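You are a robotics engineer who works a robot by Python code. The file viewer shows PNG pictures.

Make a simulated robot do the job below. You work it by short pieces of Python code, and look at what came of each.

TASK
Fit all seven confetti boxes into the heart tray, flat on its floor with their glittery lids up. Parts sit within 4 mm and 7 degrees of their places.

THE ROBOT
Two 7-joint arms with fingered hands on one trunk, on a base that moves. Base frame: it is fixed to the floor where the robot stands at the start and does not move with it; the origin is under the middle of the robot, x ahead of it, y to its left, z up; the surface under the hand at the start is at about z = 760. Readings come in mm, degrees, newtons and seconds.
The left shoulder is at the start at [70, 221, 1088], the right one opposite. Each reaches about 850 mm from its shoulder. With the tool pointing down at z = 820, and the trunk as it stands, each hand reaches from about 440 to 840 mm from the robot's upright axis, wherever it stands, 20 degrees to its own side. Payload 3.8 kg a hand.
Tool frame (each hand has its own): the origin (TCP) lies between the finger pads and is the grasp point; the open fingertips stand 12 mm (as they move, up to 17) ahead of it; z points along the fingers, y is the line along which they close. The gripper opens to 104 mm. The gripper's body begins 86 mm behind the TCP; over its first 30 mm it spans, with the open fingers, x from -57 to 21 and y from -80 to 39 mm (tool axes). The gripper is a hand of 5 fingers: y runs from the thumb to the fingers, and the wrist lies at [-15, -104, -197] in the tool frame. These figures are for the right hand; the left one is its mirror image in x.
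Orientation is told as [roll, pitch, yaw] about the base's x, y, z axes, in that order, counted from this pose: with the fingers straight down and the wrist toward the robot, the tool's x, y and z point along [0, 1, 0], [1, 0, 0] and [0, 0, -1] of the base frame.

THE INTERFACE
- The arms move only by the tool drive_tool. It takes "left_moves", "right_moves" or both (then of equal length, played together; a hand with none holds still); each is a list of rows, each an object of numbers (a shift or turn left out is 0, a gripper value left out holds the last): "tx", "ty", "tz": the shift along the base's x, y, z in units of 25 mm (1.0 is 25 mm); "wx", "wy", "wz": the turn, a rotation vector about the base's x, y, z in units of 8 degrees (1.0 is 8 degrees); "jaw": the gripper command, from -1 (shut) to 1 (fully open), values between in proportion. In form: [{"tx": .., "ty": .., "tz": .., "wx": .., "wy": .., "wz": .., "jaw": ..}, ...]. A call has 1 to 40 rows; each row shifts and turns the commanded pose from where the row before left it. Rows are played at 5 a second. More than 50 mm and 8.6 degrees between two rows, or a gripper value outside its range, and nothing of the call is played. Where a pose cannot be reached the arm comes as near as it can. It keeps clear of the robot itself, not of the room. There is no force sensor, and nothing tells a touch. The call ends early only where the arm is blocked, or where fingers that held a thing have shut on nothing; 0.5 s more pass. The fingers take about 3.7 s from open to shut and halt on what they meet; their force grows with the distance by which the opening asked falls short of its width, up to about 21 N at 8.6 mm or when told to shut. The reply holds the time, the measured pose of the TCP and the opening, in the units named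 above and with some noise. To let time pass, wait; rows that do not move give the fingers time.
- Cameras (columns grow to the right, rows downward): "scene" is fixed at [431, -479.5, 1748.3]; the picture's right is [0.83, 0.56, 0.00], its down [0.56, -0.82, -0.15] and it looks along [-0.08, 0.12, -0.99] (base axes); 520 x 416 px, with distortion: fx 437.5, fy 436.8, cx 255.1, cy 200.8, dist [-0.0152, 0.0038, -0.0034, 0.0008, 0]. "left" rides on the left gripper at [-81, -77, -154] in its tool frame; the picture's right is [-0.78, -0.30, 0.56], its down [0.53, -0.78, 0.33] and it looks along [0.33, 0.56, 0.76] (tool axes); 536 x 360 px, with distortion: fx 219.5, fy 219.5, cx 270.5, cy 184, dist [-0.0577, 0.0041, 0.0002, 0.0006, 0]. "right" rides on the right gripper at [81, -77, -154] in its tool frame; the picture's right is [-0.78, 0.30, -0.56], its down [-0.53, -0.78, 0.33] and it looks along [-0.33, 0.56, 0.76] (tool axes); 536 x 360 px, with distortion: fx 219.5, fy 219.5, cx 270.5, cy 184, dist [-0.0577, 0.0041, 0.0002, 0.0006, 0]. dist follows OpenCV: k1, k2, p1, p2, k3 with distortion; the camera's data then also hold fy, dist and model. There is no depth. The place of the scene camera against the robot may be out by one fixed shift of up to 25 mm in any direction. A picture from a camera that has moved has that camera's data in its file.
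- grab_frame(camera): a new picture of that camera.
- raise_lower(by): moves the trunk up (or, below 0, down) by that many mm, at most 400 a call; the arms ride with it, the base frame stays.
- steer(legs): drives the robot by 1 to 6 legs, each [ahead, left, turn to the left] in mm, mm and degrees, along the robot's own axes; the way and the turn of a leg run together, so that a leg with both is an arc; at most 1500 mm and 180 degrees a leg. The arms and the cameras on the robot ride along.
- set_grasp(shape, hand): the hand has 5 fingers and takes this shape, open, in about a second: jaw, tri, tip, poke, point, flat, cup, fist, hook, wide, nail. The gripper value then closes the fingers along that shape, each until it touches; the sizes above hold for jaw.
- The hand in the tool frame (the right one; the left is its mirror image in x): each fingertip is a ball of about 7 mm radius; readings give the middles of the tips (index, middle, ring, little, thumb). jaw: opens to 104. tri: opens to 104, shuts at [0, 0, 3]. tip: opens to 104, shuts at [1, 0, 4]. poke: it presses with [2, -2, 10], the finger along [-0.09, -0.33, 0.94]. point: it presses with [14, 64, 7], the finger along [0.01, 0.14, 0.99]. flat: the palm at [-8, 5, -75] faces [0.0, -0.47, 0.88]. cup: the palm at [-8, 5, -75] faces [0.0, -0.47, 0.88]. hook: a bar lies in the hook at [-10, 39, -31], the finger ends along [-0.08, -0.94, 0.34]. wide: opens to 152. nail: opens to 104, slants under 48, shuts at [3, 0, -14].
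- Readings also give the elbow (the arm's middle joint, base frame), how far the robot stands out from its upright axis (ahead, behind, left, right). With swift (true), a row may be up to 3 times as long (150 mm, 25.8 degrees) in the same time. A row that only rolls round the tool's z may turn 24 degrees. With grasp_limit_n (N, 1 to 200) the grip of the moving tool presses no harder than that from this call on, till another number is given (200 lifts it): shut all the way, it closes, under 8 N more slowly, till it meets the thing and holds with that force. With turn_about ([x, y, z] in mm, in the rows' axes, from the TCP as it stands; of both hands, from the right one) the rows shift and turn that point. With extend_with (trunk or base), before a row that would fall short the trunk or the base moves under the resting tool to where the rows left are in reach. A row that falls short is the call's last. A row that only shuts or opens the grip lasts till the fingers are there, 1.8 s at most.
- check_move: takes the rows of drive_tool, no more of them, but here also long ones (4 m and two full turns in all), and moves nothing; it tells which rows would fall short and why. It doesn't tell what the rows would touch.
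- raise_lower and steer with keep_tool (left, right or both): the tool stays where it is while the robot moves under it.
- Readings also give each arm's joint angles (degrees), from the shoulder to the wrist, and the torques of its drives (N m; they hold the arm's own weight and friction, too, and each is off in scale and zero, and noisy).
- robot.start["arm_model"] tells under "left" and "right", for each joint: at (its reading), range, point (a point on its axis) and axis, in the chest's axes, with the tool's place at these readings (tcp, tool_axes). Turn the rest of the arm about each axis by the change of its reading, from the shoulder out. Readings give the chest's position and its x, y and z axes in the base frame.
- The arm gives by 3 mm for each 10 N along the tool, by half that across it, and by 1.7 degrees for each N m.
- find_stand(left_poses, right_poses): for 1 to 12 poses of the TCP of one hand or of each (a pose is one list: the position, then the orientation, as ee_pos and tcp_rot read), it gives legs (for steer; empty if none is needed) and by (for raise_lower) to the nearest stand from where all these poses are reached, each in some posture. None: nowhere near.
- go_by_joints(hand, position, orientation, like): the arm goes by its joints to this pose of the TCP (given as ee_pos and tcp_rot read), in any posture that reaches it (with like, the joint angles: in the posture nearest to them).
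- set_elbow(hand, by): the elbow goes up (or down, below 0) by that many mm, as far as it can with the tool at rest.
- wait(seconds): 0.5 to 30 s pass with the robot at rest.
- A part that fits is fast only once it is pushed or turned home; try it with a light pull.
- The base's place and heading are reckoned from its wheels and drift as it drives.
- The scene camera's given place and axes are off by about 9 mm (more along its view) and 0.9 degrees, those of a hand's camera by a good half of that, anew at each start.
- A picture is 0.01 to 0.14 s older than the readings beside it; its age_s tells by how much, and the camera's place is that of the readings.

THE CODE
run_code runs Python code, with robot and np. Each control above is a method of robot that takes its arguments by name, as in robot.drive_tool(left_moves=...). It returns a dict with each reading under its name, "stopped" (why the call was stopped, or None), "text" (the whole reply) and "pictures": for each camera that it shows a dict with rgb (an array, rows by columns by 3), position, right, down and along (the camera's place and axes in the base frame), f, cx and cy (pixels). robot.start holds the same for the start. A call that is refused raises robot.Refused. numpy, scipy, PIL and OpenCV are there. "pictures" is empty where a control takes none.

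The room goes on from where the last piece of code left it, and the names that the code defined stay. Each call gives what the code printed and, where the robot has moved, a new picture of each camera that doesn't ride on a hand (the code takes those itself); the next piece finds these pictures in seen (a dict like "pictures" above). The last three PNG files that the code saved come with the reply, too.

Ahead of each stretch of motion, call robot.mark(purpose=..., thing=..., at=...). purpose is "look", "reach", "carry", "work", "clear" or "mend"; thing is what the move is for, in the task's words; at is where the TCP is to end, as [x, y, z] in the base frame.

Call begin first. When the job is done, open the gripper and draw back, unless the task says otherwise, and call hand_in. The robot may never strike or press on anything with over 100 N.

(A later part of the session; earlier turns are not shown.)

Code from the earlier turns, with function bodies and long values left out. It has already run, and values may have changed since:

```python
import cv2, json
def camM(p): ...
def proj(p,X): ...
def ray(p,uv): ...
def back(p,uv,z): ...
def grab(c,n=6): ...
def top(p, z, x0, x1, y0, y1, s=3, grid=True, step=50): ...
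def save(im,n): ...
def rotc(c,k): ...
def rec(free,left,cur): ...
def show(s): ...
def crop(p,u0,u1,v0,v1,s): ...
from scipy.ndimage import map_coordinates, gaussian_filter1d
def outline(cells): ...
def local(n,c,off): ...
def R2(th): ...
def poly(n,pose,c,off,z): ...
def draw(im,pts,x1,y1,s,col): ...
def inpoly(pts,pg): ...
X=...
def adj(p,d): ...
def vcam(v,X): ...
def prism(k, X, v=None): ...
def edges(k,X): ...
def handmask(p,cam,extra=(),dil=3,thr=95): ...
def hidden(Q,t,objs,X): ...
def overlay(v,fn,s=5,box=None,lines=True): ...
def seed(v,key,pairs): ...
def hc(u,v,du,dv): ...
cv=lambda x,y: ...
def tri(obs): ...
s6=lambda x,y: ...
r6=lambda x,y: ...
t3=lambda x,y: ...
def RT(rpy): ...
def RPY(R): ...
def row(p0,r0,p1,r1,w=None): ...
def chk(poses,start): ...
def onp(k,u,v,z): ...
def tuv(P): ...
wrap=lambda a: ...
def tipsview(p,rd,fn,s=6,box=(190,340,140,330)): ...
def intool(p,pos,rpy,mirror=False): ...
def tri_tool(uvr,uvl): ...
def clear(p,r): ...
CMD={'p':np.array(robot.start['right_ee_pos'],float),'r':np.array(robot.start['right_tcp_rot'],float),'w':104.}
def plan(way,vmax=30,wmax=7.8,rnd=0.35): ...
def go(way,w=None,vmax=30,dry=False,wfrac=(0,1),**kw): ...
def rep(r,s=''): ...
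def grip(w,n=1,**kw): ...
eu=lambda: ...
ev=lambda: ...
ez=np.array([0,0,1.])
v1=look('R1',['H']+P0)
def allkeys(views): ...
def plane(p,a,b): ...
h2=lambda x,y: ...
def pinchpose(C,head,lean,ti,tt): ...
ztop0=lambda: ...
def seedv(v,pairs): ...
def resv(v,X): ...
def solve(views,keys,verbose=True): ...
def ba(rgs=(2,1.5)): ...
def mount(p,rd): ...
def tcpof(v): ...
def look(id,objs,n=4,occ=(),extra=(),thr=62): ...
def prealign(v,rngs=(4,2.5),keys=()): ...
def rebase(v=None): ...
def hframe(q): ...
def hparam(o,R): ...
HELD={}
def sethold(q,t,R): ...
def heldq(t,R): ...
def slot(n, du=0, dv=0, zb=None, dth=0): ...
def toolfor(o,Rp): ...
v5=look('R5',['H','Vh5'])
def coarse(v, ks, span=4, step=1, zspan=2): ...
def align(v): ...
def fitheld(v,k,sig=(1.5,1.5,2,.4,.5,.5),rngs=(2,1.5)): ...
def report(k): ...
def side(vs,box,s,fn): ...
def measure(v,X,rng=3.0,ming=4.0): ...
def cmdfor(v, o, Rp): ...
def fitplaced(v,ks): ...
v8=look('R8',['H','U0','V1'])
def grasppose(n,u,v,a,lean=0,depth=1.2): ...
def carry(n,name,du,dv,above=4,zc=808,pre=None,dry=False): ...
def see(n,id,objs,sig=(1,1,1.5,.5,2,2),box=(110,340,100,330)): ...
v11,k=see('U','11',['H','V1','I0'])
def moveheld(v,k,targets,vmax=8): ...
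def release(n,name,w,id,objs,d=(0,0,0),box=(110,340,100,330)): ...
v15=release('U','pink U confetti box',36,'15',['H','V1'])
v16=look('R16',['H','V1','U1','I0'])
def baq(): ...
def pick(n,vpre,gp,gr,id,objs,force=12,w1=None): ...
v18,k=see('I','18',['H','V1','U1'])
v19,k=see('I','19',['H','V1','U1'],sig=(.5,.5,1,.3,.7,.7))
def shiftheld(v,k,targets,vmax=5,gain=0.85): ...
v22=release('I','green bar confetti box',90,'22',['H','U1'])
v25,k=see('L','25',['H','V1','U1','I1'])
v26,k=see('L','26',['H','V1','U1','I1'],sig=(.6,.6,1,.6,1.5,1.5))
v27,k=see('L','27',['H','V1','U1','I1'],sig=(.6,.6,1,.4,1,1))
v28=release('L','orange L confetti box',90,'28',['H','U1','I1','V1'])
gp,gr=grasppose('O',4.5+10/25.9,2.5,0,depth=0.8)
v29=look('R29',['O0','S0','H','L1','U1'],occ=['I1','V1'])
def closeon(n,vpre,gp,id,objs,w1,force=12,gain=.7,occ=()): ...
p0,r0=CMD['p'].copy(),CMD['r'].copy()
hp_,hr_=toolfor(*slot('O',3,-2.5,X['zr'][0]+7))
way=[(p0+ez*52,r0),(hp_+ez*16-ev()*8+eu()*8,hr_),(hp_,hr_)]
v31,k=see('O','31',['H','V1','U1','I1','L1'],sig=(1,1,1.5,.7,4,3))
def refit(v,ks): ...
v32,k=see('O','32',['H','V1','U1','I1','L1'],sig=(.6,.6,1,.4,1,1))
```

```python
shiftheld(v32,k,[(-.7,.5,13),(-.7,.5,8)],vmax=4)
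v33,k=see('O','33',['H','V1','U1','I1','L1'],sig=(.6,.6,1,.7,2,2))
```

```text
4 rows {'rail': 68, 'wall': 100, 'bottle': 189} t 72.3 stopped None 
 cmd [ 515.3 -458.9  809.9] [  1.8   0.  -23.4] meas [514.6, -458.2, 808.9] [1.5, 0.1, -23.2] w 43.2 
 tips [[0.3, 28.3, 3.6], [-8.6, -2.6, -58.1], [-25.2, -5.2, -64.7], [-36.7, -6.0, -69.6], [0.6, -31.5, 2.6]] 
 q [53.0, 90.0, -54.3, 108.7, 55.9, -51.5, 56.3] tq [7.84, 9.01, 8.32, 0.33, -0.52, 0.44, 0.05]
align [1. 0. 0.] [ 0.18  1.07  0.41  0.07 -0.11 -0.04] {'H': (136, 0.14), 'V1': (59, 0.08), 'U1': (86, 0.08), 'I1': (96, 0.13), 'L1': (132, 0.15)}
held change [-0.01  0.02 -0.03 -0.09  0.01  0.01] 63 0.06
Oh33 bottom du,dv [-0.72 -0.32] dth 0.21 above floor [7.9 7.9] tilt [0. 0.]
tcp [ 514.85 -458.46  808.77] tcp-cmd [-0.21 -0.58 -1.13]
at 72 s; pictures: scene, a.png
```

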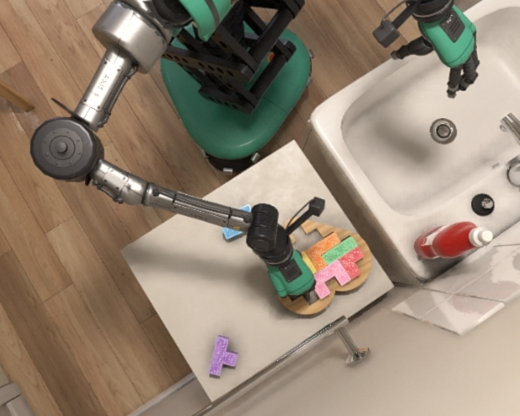

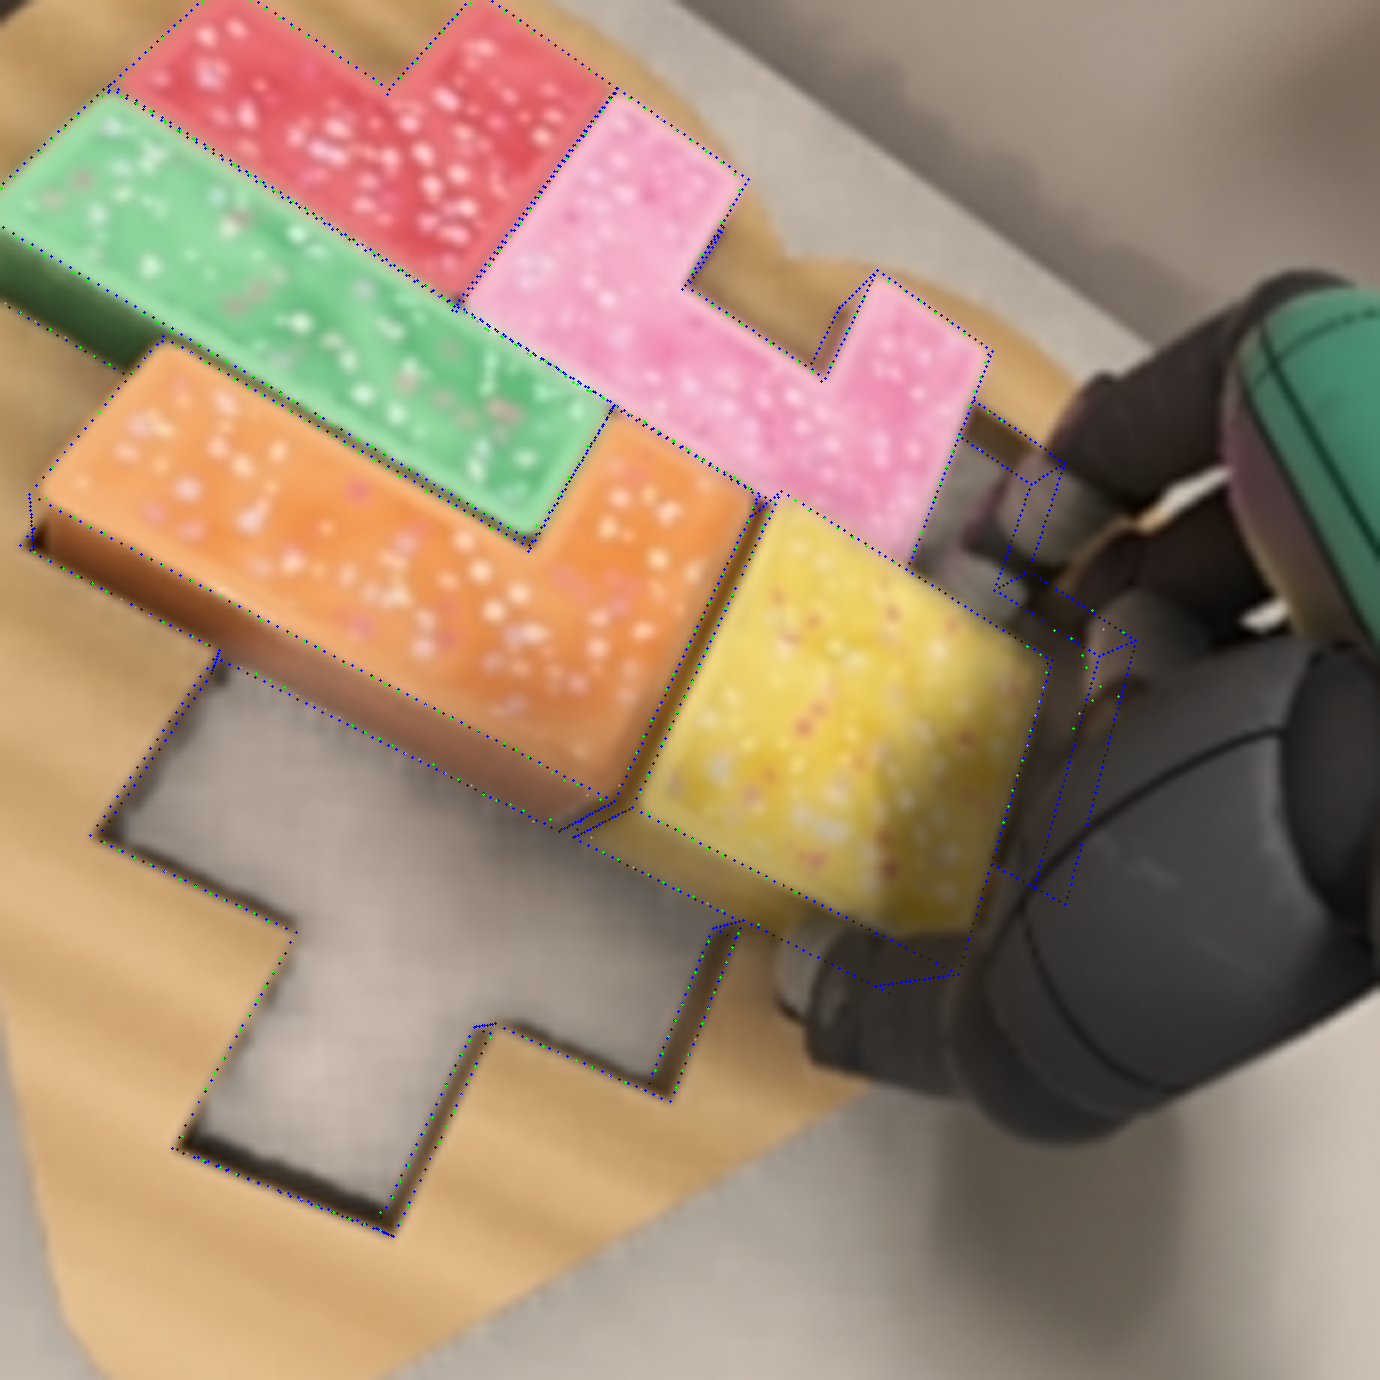

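```python
shiftheld(v33,k,[(-1.0,0,1.8)],vmax=5)
v34,k=see('O','34',['H','V1','U1','I1','L1'],sig=(.6,.6,1,.5,1,1))
zz=prism(k,X)[1][:,2]-X['zf'][0]
if zz.max()<4: v35=release('O','yellow square confetti box',63,'35',['H','U1','I1','V1','L1'])
```

```text
3 rows {'rail': 72, 'wall': 99, 'bottle': 188} t 73.2 stopped None 
 cmd [ 515.7 -458.7  803.8] [  1.8   0.  -23.6] meas [516.4, -459.0, 804.4] [1.6, 0.2, -23.7] w 43.2 
 tips [[0.3, 28.3, 3.6], [-8.6, -2.6, -58.1], [-25.2, -5.2, -64.7], [-36.7, -6.0, -69.6], [0.6, -31.5, 2.6]] 
 q [52.7, 89.4, -54.5, 108.1, 55.1, -51.3, 57.0] tq [8.48, 8.96, 8.8, 0.03, -0.53, 0.31, -0.01]
align [0. 0. 0.] [ 0.07  0.42 -0.12  0.01 -0.08 -0.01] {'H': (143, 0.14), 'V1': (61, 0.08), 'U1': (86, 0.07), 'I1': (99, 0.13), 'L1': (137, 0.13)}
held change [-0.01 -0.03 -0.02 -0.03 -0.05  0.03] 64 0.06
Oh34 bottom du,dv [-0.08  1.06] dth -0.29 above floor [2.6 2.7] tilt [0.  0.1]
tcp [ 515.83 -459.53  803.57] tcp-cmd [ 0.66  0.44 -0.25]
grip t 74.8 stopped None 
 cmd [ 515.7 -458.7  803.8] [  1.8   0.  -23.6] meas [516.8, -459.3, 804.4] [1.6, 0.1, -23.7] w 65.3 
 tips [[0.4, 39.0, 3.2], [-8.9, -3.9, -48.4], [-24.8, -6.9, -56.0], [-35.9, -7.6, -62.4], [0.2, -40.2, 2.9]] 
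 q [52.7, 89.3, -54.5, 108.0, 55.1, -51.3, 57.0] tq [7.9, 8.86, 8.32, 0.19, -0.43, 0.35, 0.0]
align [0. 0. 0.] [ 0.14  0.36 -0.02  0.02 -0.12 -0.  ] {'H': (144, 0.17), 'U1': (95, 0.1), 'I1': (99, 0.14), 'V1': (61, 0.09), 'L1': (137, 0.15)}
78 0.11 O1 du,dv [0.7 1.6] dth -0.38
at 75 s; pictures: scene, a.png
```

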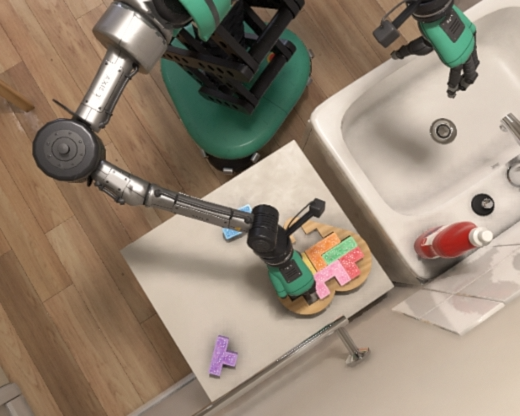

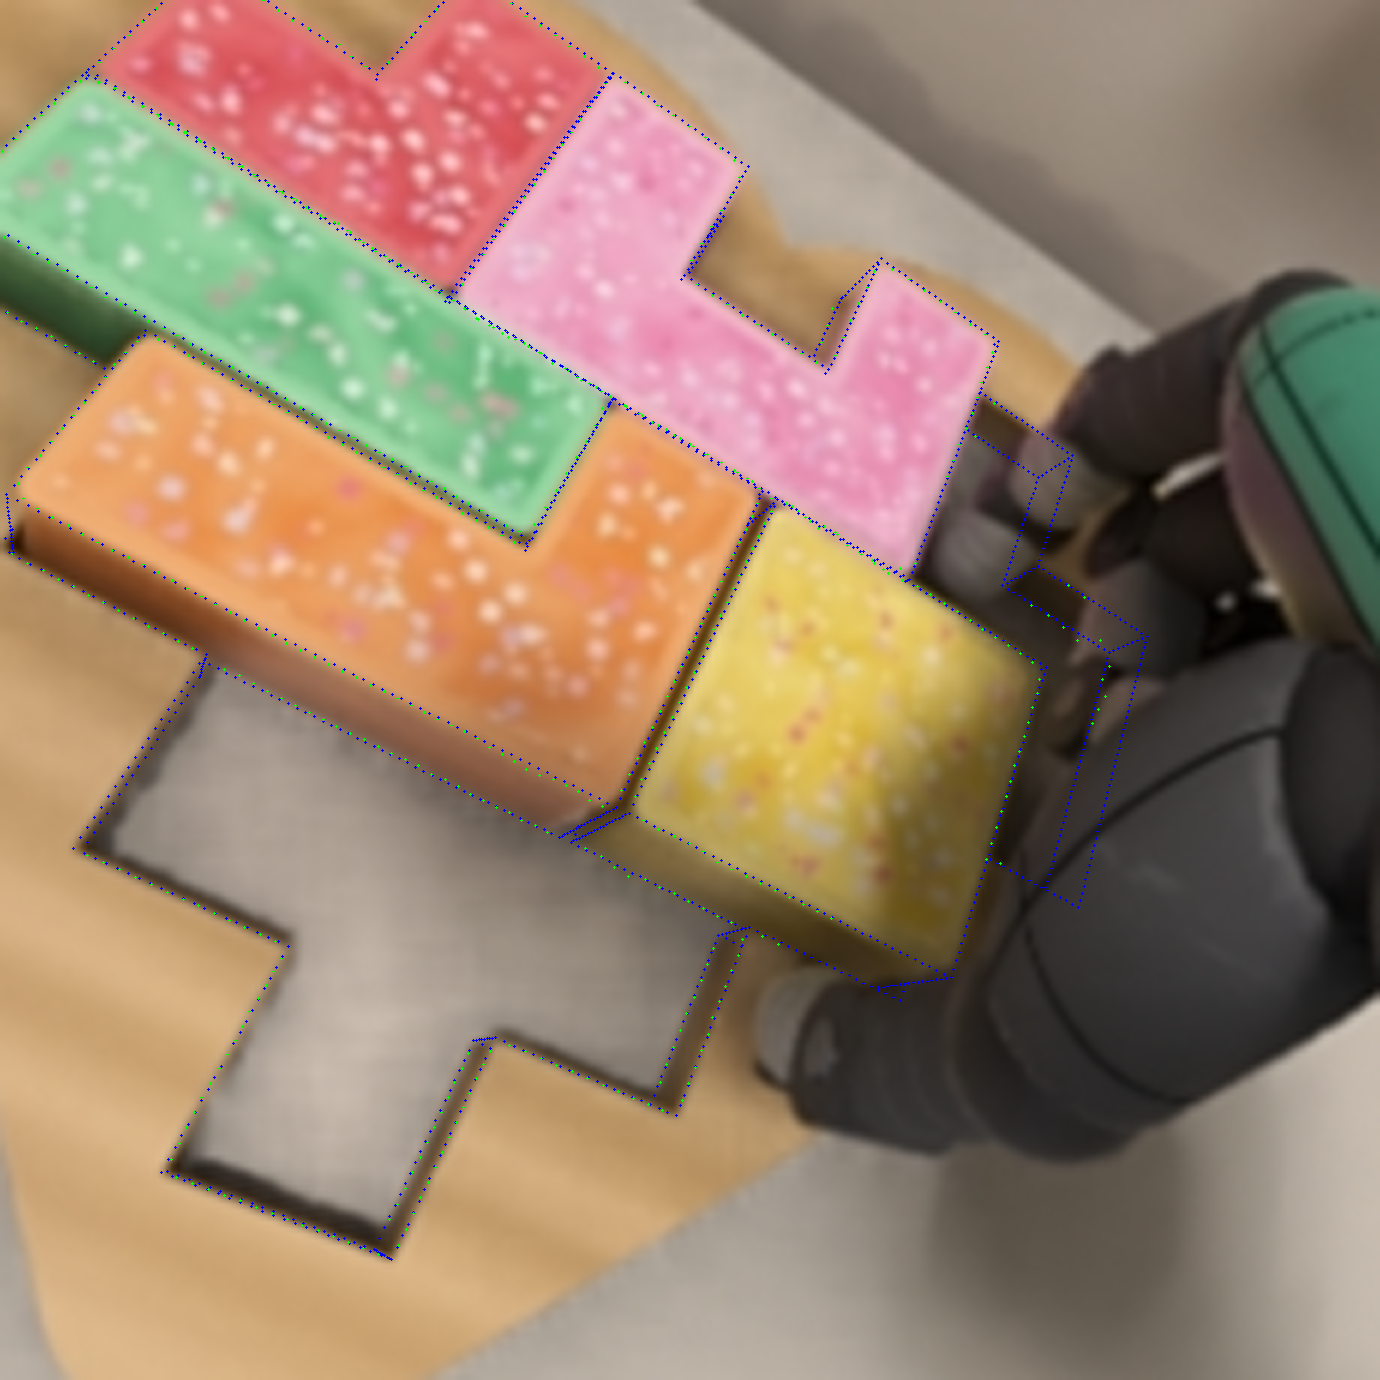

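```python
for lean in(0,-5,-8,-12):
    gp,gr=grasppose('T',3,.88,90,lean=lean,depth=1.2);print(lean,np.round(tuv(gp)),[{k:round(x) for k,x in clear(gp+ez*h,gr).items()} for h in(0,20)])
gp,gr=grasppose('T',3,.88,90,lean=-8,depth=1.2)
p0,r0=CMD['p'].copy(),CMD['r'].copy()
way=[(p0+ez*30,r0),(gp+ez*35-ev()*50-eu()*60,r0+(gr-r0)*.85),(gp+ez*22-ev()*4-eu()*4,gr),(gp,gr)]
Q=go(way,dry=True,vmax=25);print(np.round(np.array([tuv(q[:3]) for q in Q])))
```

```text
0 [282.  54. 782.] [{'rail': 10, 'wall': 45, 'bottle': 307}, {'rail': 4, 'wall': 45, 'bottle': 307}]
-5 [282.  54. 782.] [{'rail': 17, 'wall': 48, 'bottle': 318}, {'rail': 15, 'wall': 48, 'bottle': 318}]
-8 [282.  53. 782.] [{'rail': 23, 'wall': 49, 'bottle': 325}, {'rail': 22, 'wall': 49, 'bottle': 325}]
-12 [282.  53. 782.] [{'rail': 31, 'wall': 51, 'bottle': 335}, {'rail': 32, 'wall': 51, 'bottle': 335}]
14 rows {'rail': 23, 'wall': 49, 'bottle': 188} every row is in reach
[[ 49. -11. 804.]
 [ 49. -11. 813.]
 [ 52. -11. 831.]
 [ 75.  -9. 831.]
 [ 99.  -7. 829.]
 [122.  -5. 827.]
 [146.  -3. 824.]
 [169.  -1. 822.]
 [193.   1. 820.]
 [216.   5. 817.]
 [236.  15. 813.]
 [255.  30. 809.]
 [273.  45. 805.]
 [281.  52. 791.]
 [282.  53. 782.]]
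at 75 s; pictures: scene
```

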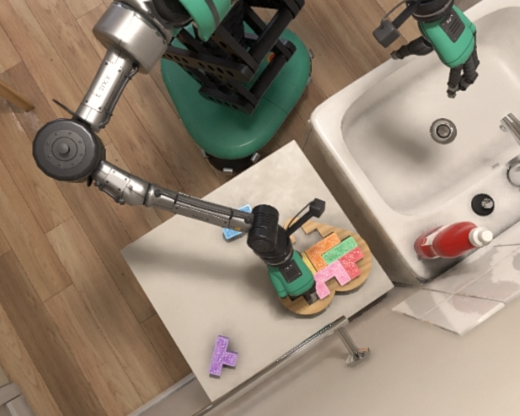

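```python
way=[(p0+ez*30,r0),(gp+ez*40-ev()*50-eu()*60,r0+(gr-r0)*.85),(gp+ez*32,gr),(gp,gr)]
robot.mark(purpose='reach',thing='purple T confetti box',at=[float(x) for x in gp])
go(way,vmax=25,w=95,wfrac=(.1,.4))
v36=look('R36',['T0']);align(v36);t,R=tcpof(v36);print(t-gp,RPY(R)-gr)
overlay(v36,'a.png',4,[0,380,40,360])
```

```text
14 rows {'rail': 22, 'wall': 49, 'bottle': 188} t 78.5 stopped None 
 cmd [ 483.3 -698.8  781.7] [  8.    0.  -69.6] meas [481.9, -699.2, 780.7] [7.9, -0.2, -69.7] w 91.6 
 tips [[0.3, 53.4, 2.2], [-9.2, -3.9, -46.9], [-24.8, -6.9, -56.0], [-35.7, -7.2, -61.5], [0.5, -55.4, 3.0]] 
 q [49.6, 87.1, -54.3, 74.4, 57.5, -50.2, 75.7] tq [8.17, 12.88, 7.77, -1.18, -0.42, 0.2, -0.06]
align [-1.  0. -1.] [-0.08 -0.6  -0.    0.03 -0.07 -0.05] {'T0': (80, 0.17)}
[-0.90165016 -0.71230009 -1.71121909] [-0.00224187 -0.09508713  0.03037558]
at 79 s; pictures: scene, a.png
```

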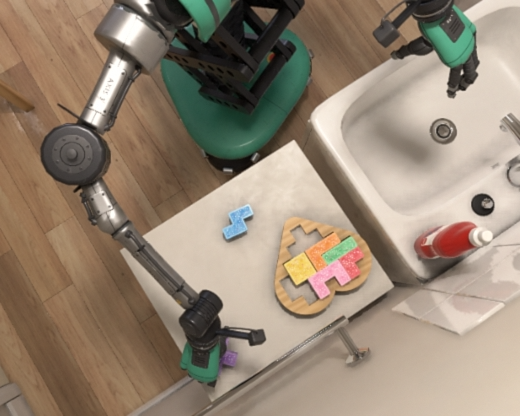

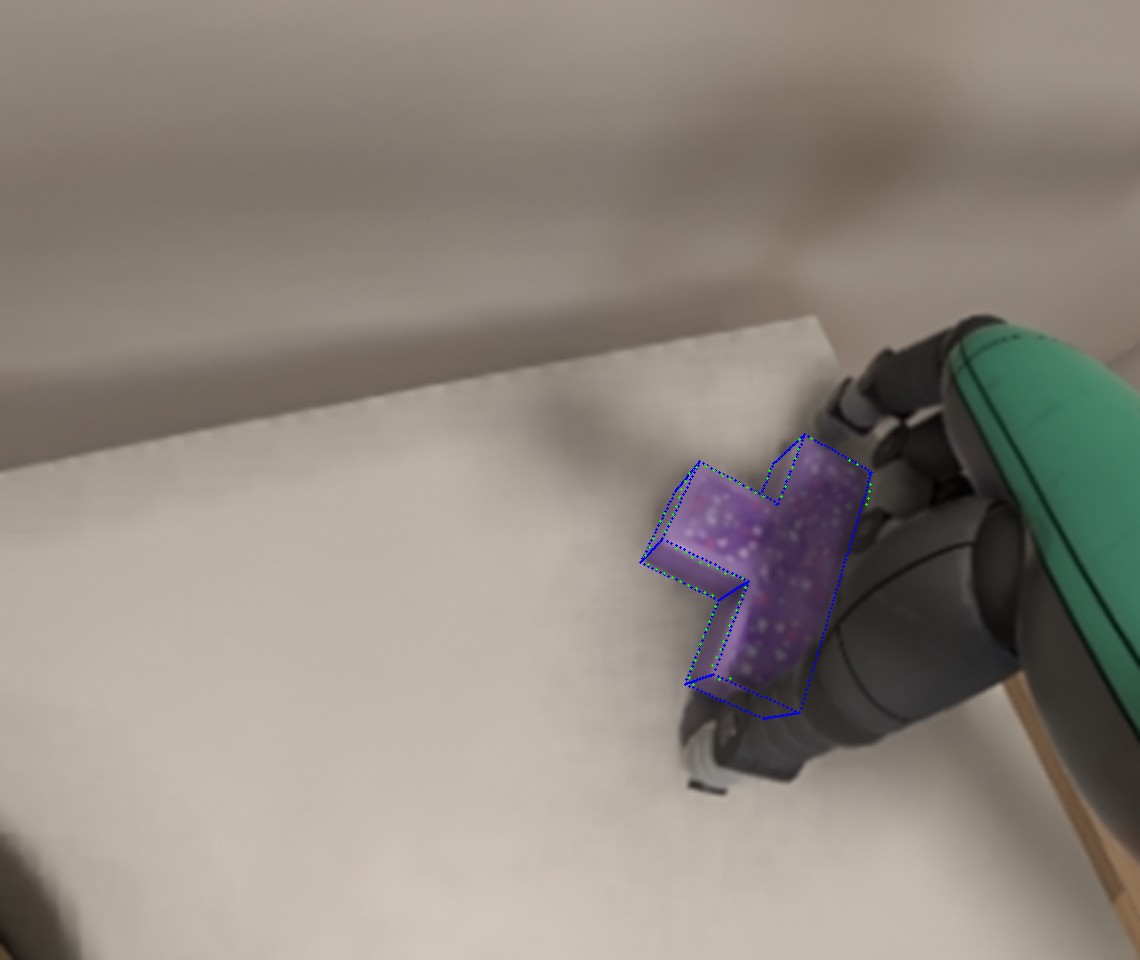

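```python
v37,k=closeon('T',v36,gp,'37',[],86,force=16,gain=.6)
```

```text
1 rows {'rail': 22, 'wall': 49, 'bottle': 325} t 79.2 stopped None 
 cmd [ 483.8 -698.4  782.7] [  8.    0.  -69.6] meas [481.8, -699.3, 782.1] [8.0, -0.3, -69.7] w 87.7 
 tips [[0.2, 45.6, 5.0], [-8.8, -3.3, -48.0], [-24.8, -6.9, -56.0], [-36.8, -7.6, -61.7], [0.1, -49.3, 3.7]] 
 q [49.8, 87.3, -54.1, 74.5, 57.7, -50.5, 75.5] tq [7.9, 12.37, 7.64, -0.89, -0.48, 0.29, -0.03]
grip t 80.6 stopped None 
 cmd [ 483.8 -698.4  782.7] [  8.    0.  -69.6] meas [481.8, -699.2, 782.0] [7.9, -0.2, -69.6] w 78.2 
 tips [[1.8, 41.2, 4.5], [-9.3, -3.6, -53.8], [-25.5, -7.6, -60.8], [-36.3, -7.8, -66.7], [0.1, -44.5, 3.9]] 
 q [49.8, 87.2, -54.1, 74.5, 57.7, -50.4, 75.5] tq [7.91, 12.84, 7.81, -0.91, -0.49, 0.29, -0.01]
tcp-gp [-0.79481342 -0.9714435   1.7186337 ]
held change [-0.58 -0.27  0.28 -0.   -0.35  0.21] 74 0.1
Th37 bottom du,dv [279.7  113.54] dth -136.11 above floor [-18.4 -17.8] tilt [-0.3  0.2]
held [ 4.19645925 -1.33909451  1.06260002]
at 81 s; pictures: scene, a.png
```

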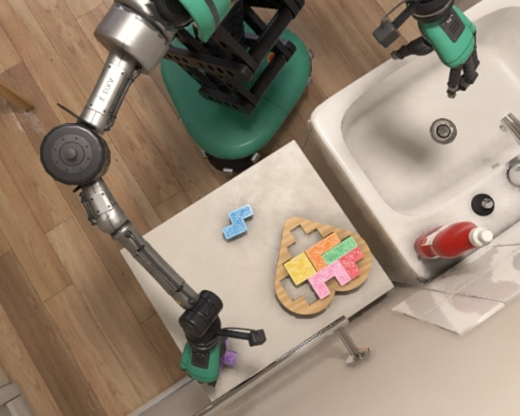

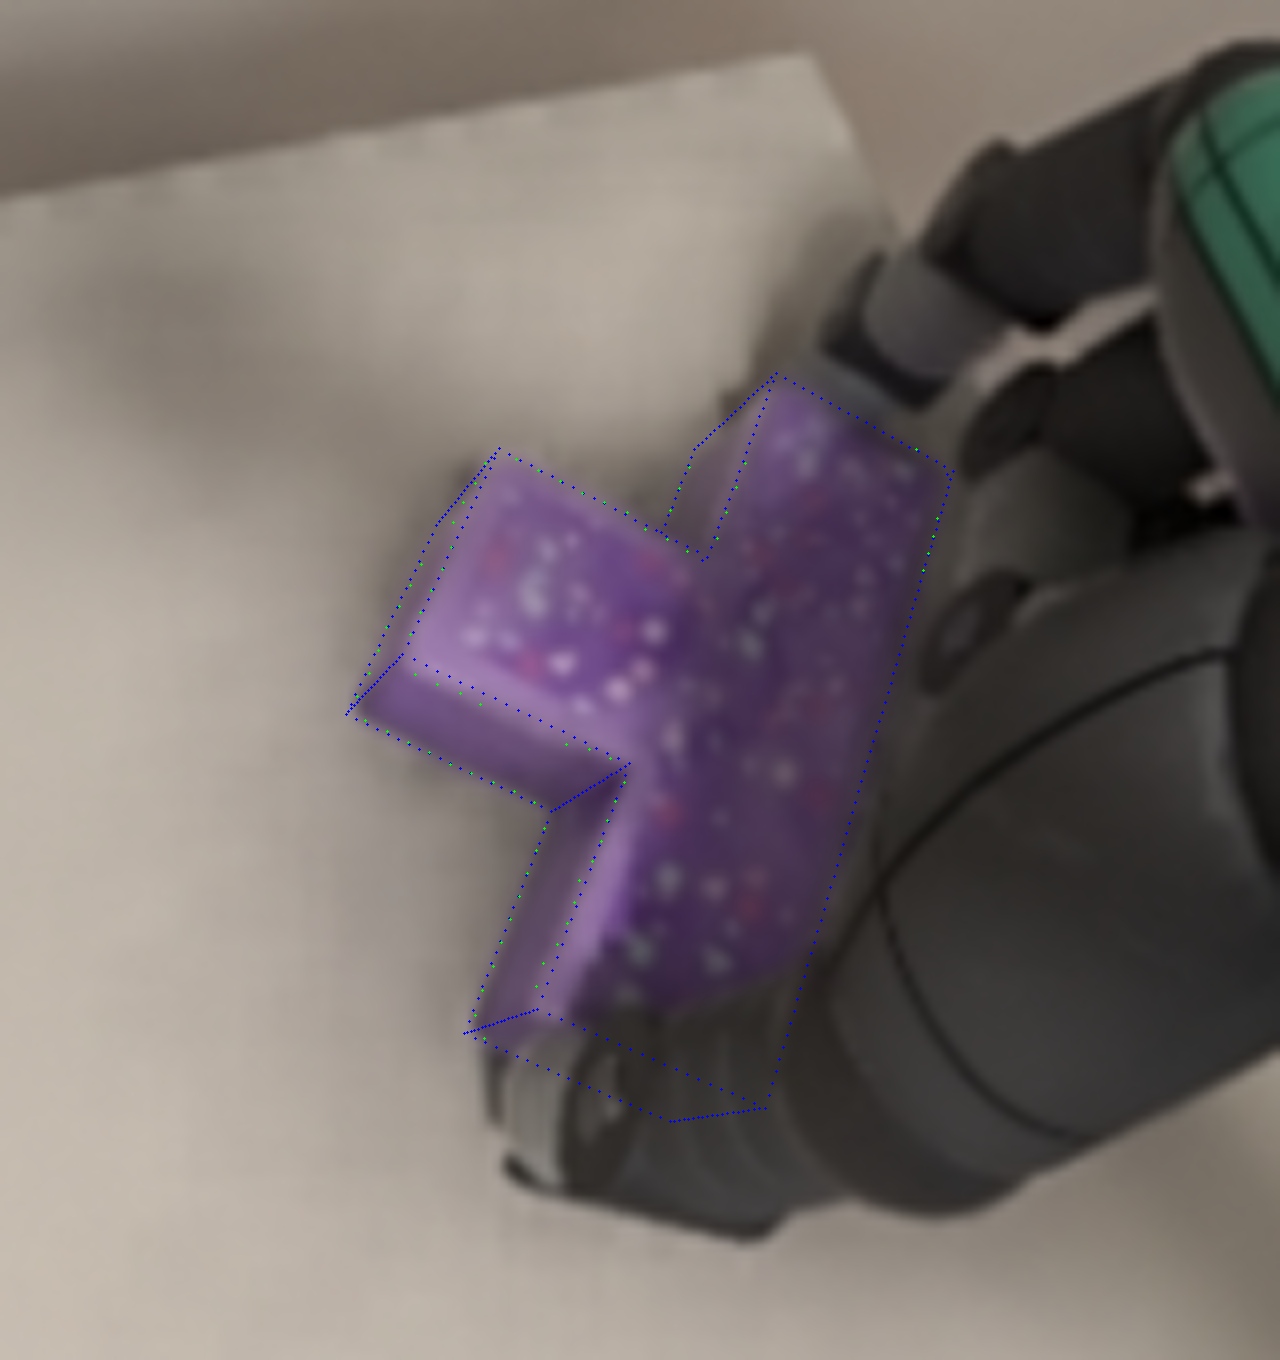

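```python
p0,r0=CMD['p'].copy(),CMD['r'].copy()
hp_,hr_=toolfor(*slot('T',0,-2,X['zr'][0]+5))
way=[(p0+ez*22-ev()*5,r0),(p0+ez*52-ev()*70-eu()*50,r0+[0,0,30]),(hp_+ez*20-ev()*10+eu()*8,hr_),(hp_,hr_)]
go(way,dry=True)
robot.mark(purpose='carry',thing='purple T confetti box',at=[float(x) for x in toolfor(*slot('T'))[0]])
go(way)
PL=['H','V1','U1','I1','L1','O1']
v38,k=see('T','38',PL,sig=(1,1,1.5,.7,2,3))
```

```text
21 rows {'rail': 22, 'wall': 49, 'bottle': 141} every row is in reach
21 rows {'rail': 22, 'wall': 49, 'bottle': 141} t 85.3 stopped None 
 cmd [ 494.5 -395.1  817.8] [ 8.1  0.  66.5] meas [496.1, -394.7, 819.0] [7.8, 0.1, 66.3] w 78.2 
 tips [[-1.1, 40.4, 3.6], [-9.3, -2.8, -57.9], [-25.2, -4.1, -65.4], [-36.5, -4.9, -70.4], [0.9, -44.6, 3.9]] 
 q [69.6, 74.6, -62.3, 79.5, 119.8, -75.7, -67.0] tq [10.34, 7.18, 8.05, 0.71, 0.7, 0.14, 0.02]
align [-1.  0.  1.] [-0.24  0.28  1.28  0.05  0.12 -0.04] {'H': (86, 0.22), 'U1': (47, 0.07), 'I1': (2, 0.18), 'O1': (26, 0.15)}
held change [ 0.2  -0.37 -1.77  0.89 -0.21  1.38] 94 0.18
Th38 bottom du,dv [-0.84 -0.96] dth -1.88 above floor [15.  16.3] tilt [-0.2  1.1]
tcp [ 496.01 -394.25  816.34] tcp-cmd [-1.37  1.09 -1.48]
at 85 s; pictures: scene, a.png
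```

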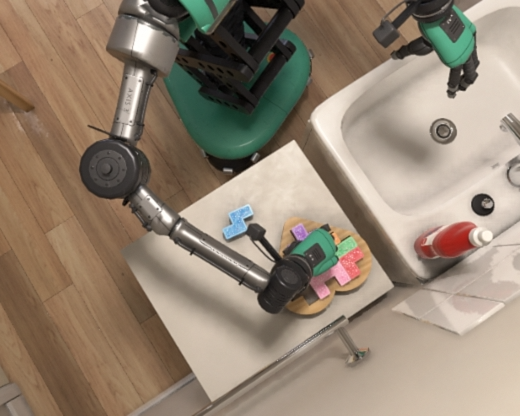

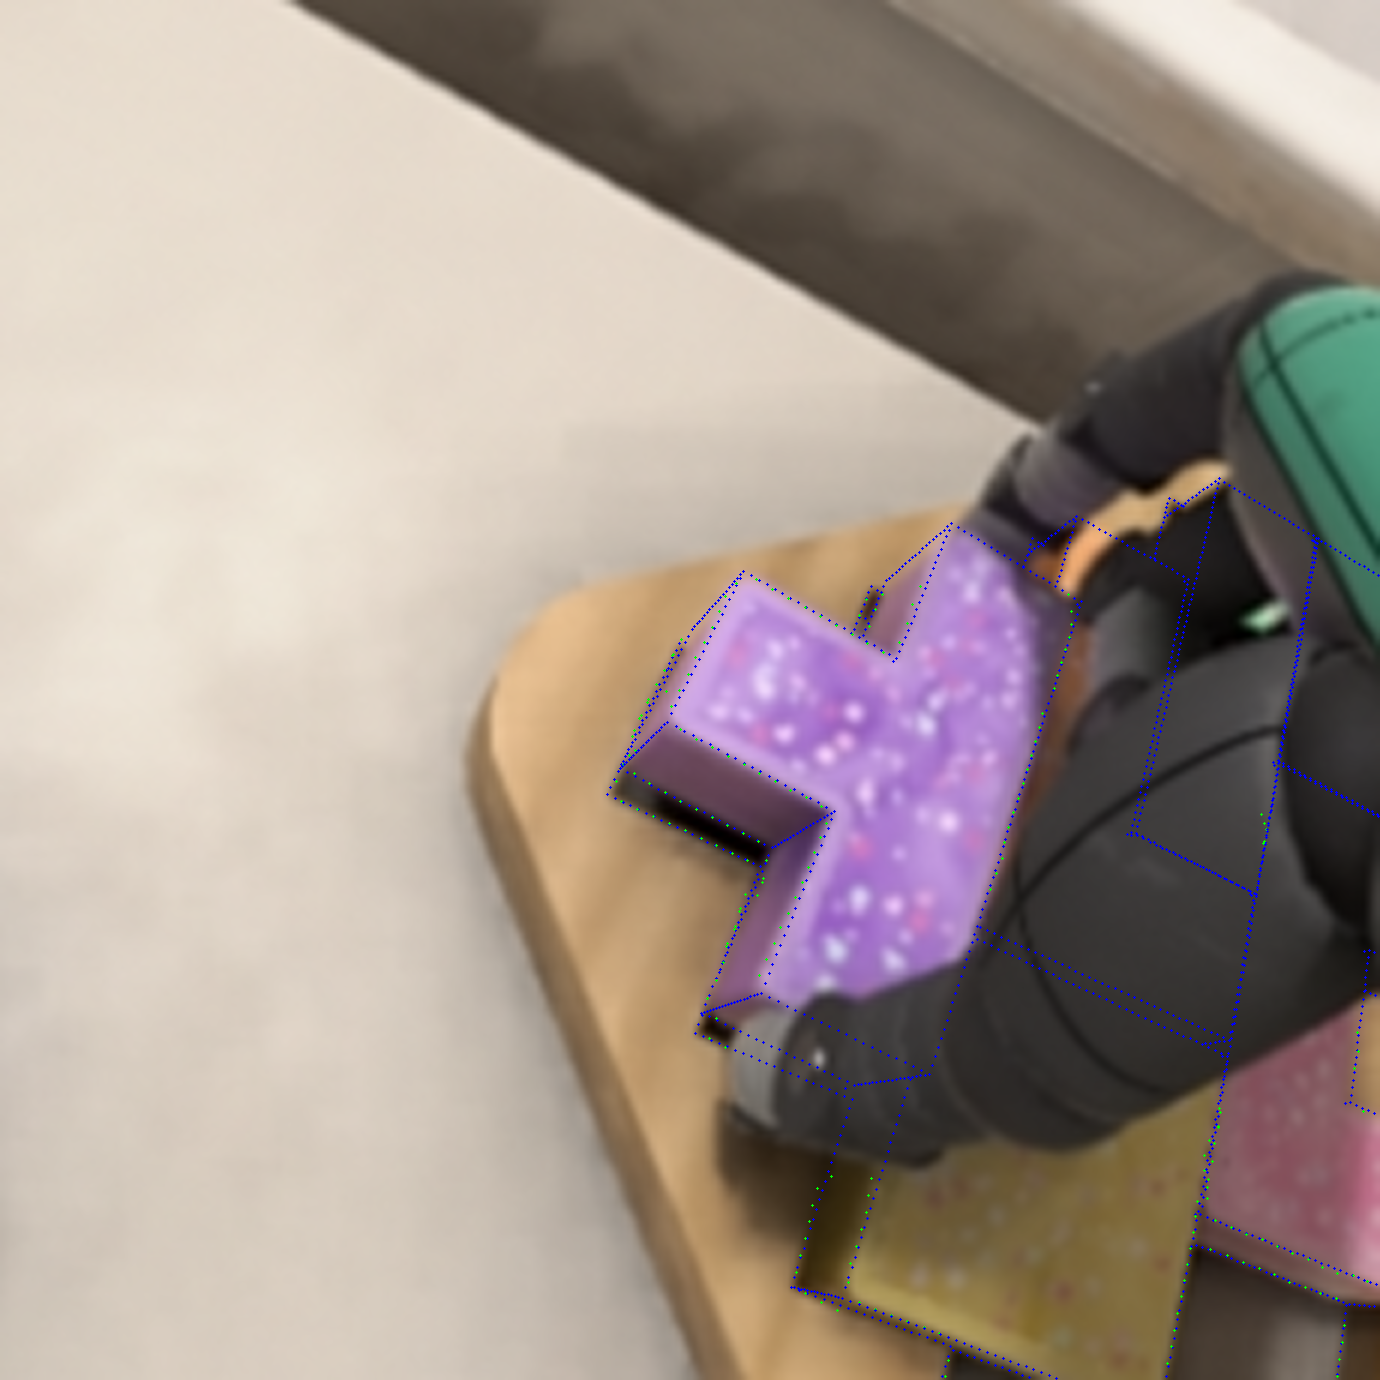

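```python
def H2W(l,X=X): return np.c_[l,np.zeros(len(l))]@R2(X['H'][2]).T+[X['H'][0],X['H'][1],X['zr'][0]]
# first guess of the outer outline from the wood colour in an early view
PH=np.radians(np.arange(-180,180,1.5));DIR=np.c_[np.sin(PH),-np.cos(PH)]
q=vcam(v1,X);rr=np.arange(55,135,.5);uv=proj(q,H2W((DIR[:,None]*rr[None,:,None]).reshape(-1,2))).reshape(len(PH),len(rr),2).astype(np.float32)
c_=cv2.remap(v1['p']['rgb'],uv[...,0],uv[...,1],1);wood=(c_[...,0]-c_[...,2]>55)&(c_[...,0]>165)
RO=np.array([rr[np.nonzero(w)[0].max()] for w in wood]);RO=gaussian_filter1d(RO,1,mode='wrap')
def outer_meas(v,rng):
    L=DIR*RO[:,None];tg=np.roll(L,-1,0)-np.roll(L,1,0);tg/=np.linalg.norm(tg,axis=1,keepdims=True)
    p=vcam(v,X);Q=H2W(L);uv=proj(p,Q);t2=proj(p,H2W(L+tg*.1))-uv;t2/=np.linalg.norm(t2,axis=1,keepdims=True)+1e-12;im=v['p']['rgb'];H,W=im.shape[:2]
    ok=(uv[:,0]>6)&(uv[:,0]<W-7)&(uv[:,1]>6)&(uv[:,1]<H-7)&(abs(PH)<np.radians(168));ob=[k for k in v['objs']+v.get('occ',[]) if k!='H' and k[1]!='0']
    h=hidden(Q,p['position'],ob,X)|hidden(H2W(DIR*(RO-4)[:,None]),p['position'],ob,X);ok&=~(h|np.roll(h,1)|np.roll(h,-1));rows=[]
    for i in np.nonzero(ok)[0]:
        q=uv[i];tt=t2[i];nr=np.array([-tt[1],tt[0]])
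        if v['mask'][int(q[1]),int(q[0])]: continue
        w=(proj(p,Q[i]-ez*29)-q)@nr*np.sign((proj(p,H2W(L[i:i+1]*1.01))[0]-q)@nr)
        if 0.3<w<3.5: continue
        s=np.arange(-rng-1.5,rng+1.51,.25);pp=(q+s[:,None,None]*nr+np.array([-1,0,1])[None,:,None]*tt).astype(np.float32)
        g=np.linalg.norm(gaussian_filter1d(cv2.remap(im,pp[...,0],pp[...,1],cv2.INTER_CUBIC).mean(1),2,axis=0,order=1),axis=1)*4
        pk=[x for x in range(6,len(s)-6) if g[x]>=g[x-1] and g[x]>g[x+1] and g[x]>6]
        if not pk: continue
        x=max(pk,key=lambda x:g[x]*np.exp(-.5*(s[x]/rng)**2));o=q+nr*(s[x]+.125*(g[x-1]-g[x+1])/(g[x-1]-2*g[x]+g[x+1]));rows.append([i,*o,*nr,min(1,g[x]/20)])
    return np.array(rows).reshape(-1,6)
ref=[v1,v5,v8,v11,v15,v16,v18,v19,v22,v25,v26,v27,v28,v31,v35]
for rg in(3,2,1.5):
    acc=[[] for _ in PH]
    for v in ref:
        m=outer_meas(v,rg)
        if len(m):
            l=tuv(back(vcam(v,X),m[:,1:3],X['zr'][0]))[:,:2];L=DIR*RO[:,None];tg=np.roll(L,-1,0)-np.roll(L,1,0);N=tg[:,::-1]*[1,-1]
            for i,a in zip(m[:,0].astype(int),l): acc[i].append((a@N[i])/(DIR[i]@N[i]))
    RO=np.array([np.median(a) if a else r for a,r in zip(acc,RO)])
print('outline spread',np.median([np.std(a) for a in acc if len(a)>4]),sum(len(a)>2 for a in acc))
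GOOD=np.array([len(a)>2 for a in acc])
_resv0=resv;_measure2=measure
def measure(v,X,rng=3.0,ming=4.0):
    _measure2(v,X,rng,ming)
    if 'H' in v['objs'] and v['cam']=='right':
        m=outer_meas(v,rng);v['MO']=m[GOOD[m[:,0].astype(int)]]
def resv(v,X):
    o=_resv0(v,X);m=v.get('MO')
    if m is not None and len(m):
        i=m[:,0].astype(int);o['outer']=((proj(vcam(v,X),H2W(DIR[i]*RO[i,None],X))-m[:,1:3])*m[:,3:5]).sum(1)*m[:,5]
    return o
align(v38);fitheld(v38,k,(1,1,2.5,.7,2,3),(2,1.5));print(tcpof(v38)[0]);overlay(v38,'a.png',9,(150,310,150,310))
side([v37,v38],(200,300,175,290),7,'b.png')
```

```text
outline spread 0.23897312417690023 200
align [0. 0. 0.] [0.24 0.3  0.66 0.14 0.04 0.07] {'H': (89, 0.3), 'U1': (47, 0.07), 'I1': (2, 0.12), 'O1': (27, 0.14), 'outer': (89, 0.14)}
held change [ 0.23 -0.24 -1.99  0.72 -0.65  1.01] 93 0.16
Th38 bottom du,dv [-0.85 -0.99] dth -2.1 above floor [15.5 16.8] tilt [-0.6  0.8]
[ 495.8474016  -394.22291572  816.97793607]
at 85 s; pictures: a.png, b.png
```

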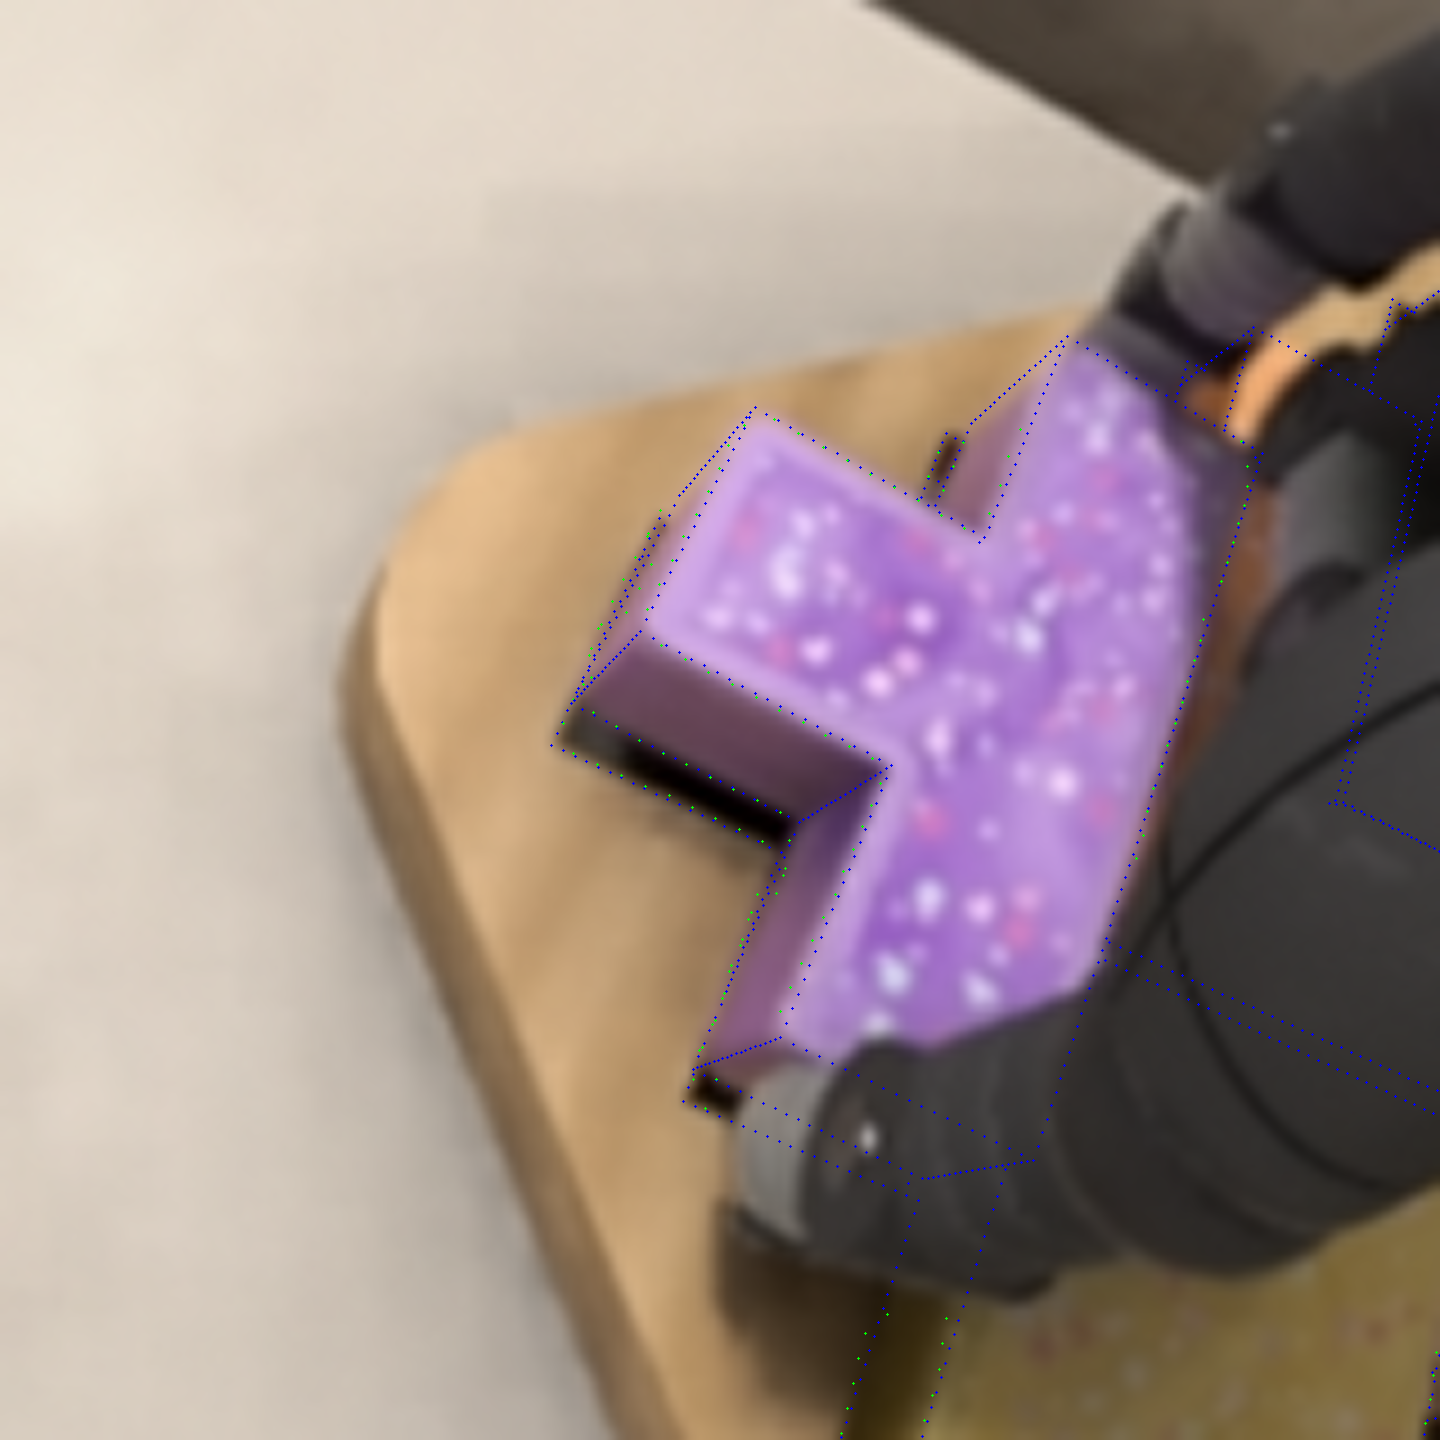

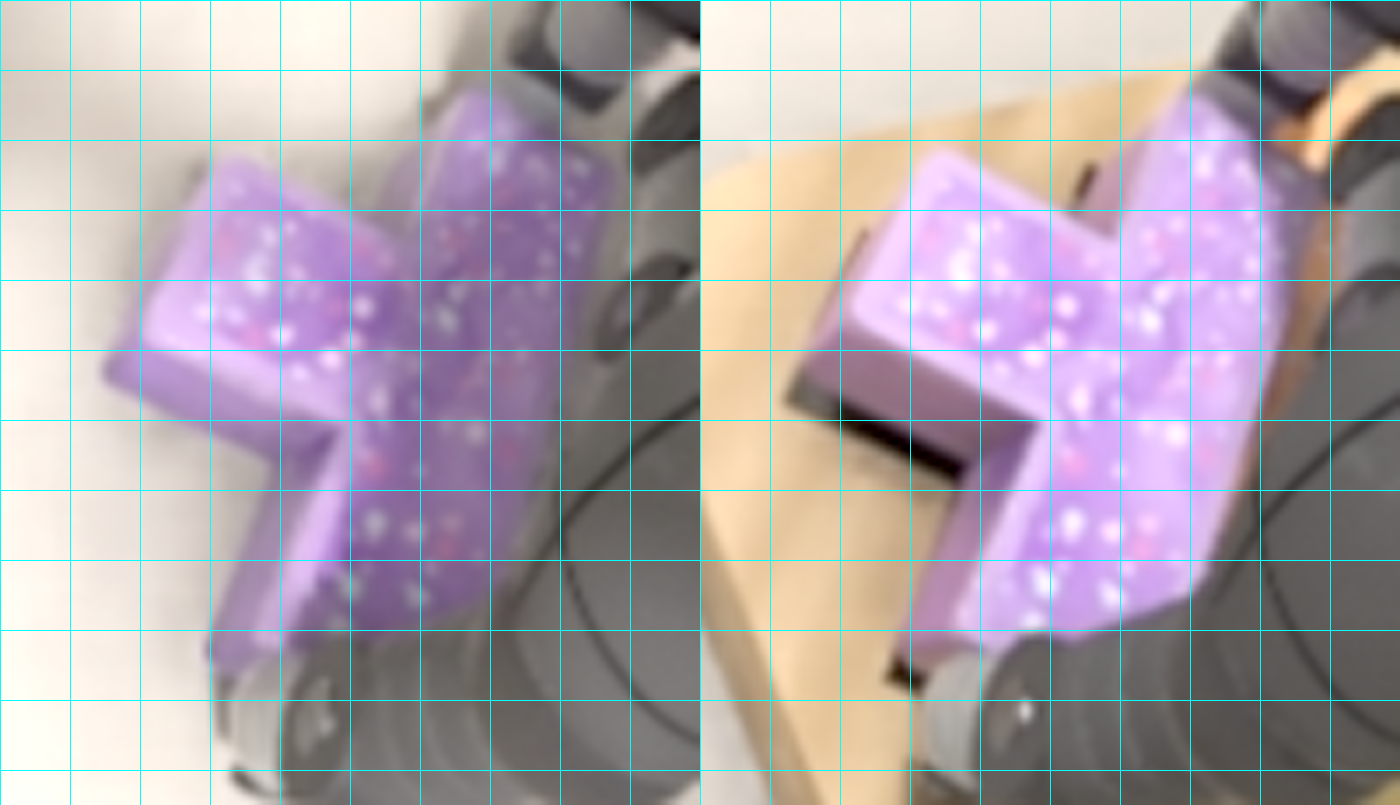

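```python
fitheld(v38,k,(1,1,2.5,.2,.4,.4),(2,1.5))
shiftheld(v38,k,[(0,.5,14)],vmax=4,gain=1)
v39,k=see('T','39',PL,sig=(.6,.6,1.2,.15,.3,.3),box=(150,310,150,310))
```

```text
held change [ 0.48 -0.09 -1.89  0.08 -0.18  0.21] 94 0.23
Th38 bottom du,dv [-1.41 -0.58] dth -1.99 above floor [15.5 15.6] tilt [-0.1  0. ]
2 rows {'rail': 54, 'wall': 116, 'bottle': 141} t 86.1 stopped None 
 cmd [ 494.9 -396.7  816.3] [ 8.1  0.  68.5] meas [493.5, -396.9, 816.8] [7.8, 0.1, 68.6] w 76.3 
 tips [[0.5, 41.0, 4.5], [-9.3, -2.8, -57.9], [-25.2, -4.1, -65.4], [-36.5, -4.9, -70.4], [-1.0, -44.6, 2.5]] 
 q [69.8, 73.5, -62.2, 77.8, 119.6, -77.7, -69.4] tq [11.4, 6.03, 8.11, 0.44, 0.7, -0.04, -0.06]
align [-3.  2.  1.] [ 1.4   1.36  0.25 -0.11  0.14  0.06] {'H': (74, 0.2), 'U1': (46, 0.08), 'L1': (2, 0.99), 'O1': (21, 0.19), 'outer': (86, 0.13)}
held change [ 0.48 -0.23  1.69  0.04 -0.07 -0.02] 93 0.16
Th39 bottom du,dv [0.87 0.67] dth 1.9 above floor [14.1 14.5] tilt [-0.3 -0. ]
tcp [ 495.61 -396.32  815.69] tcp-cmd [-0.58  0.5  -0.58]
at 86 s; pictures: scene, a.png
```

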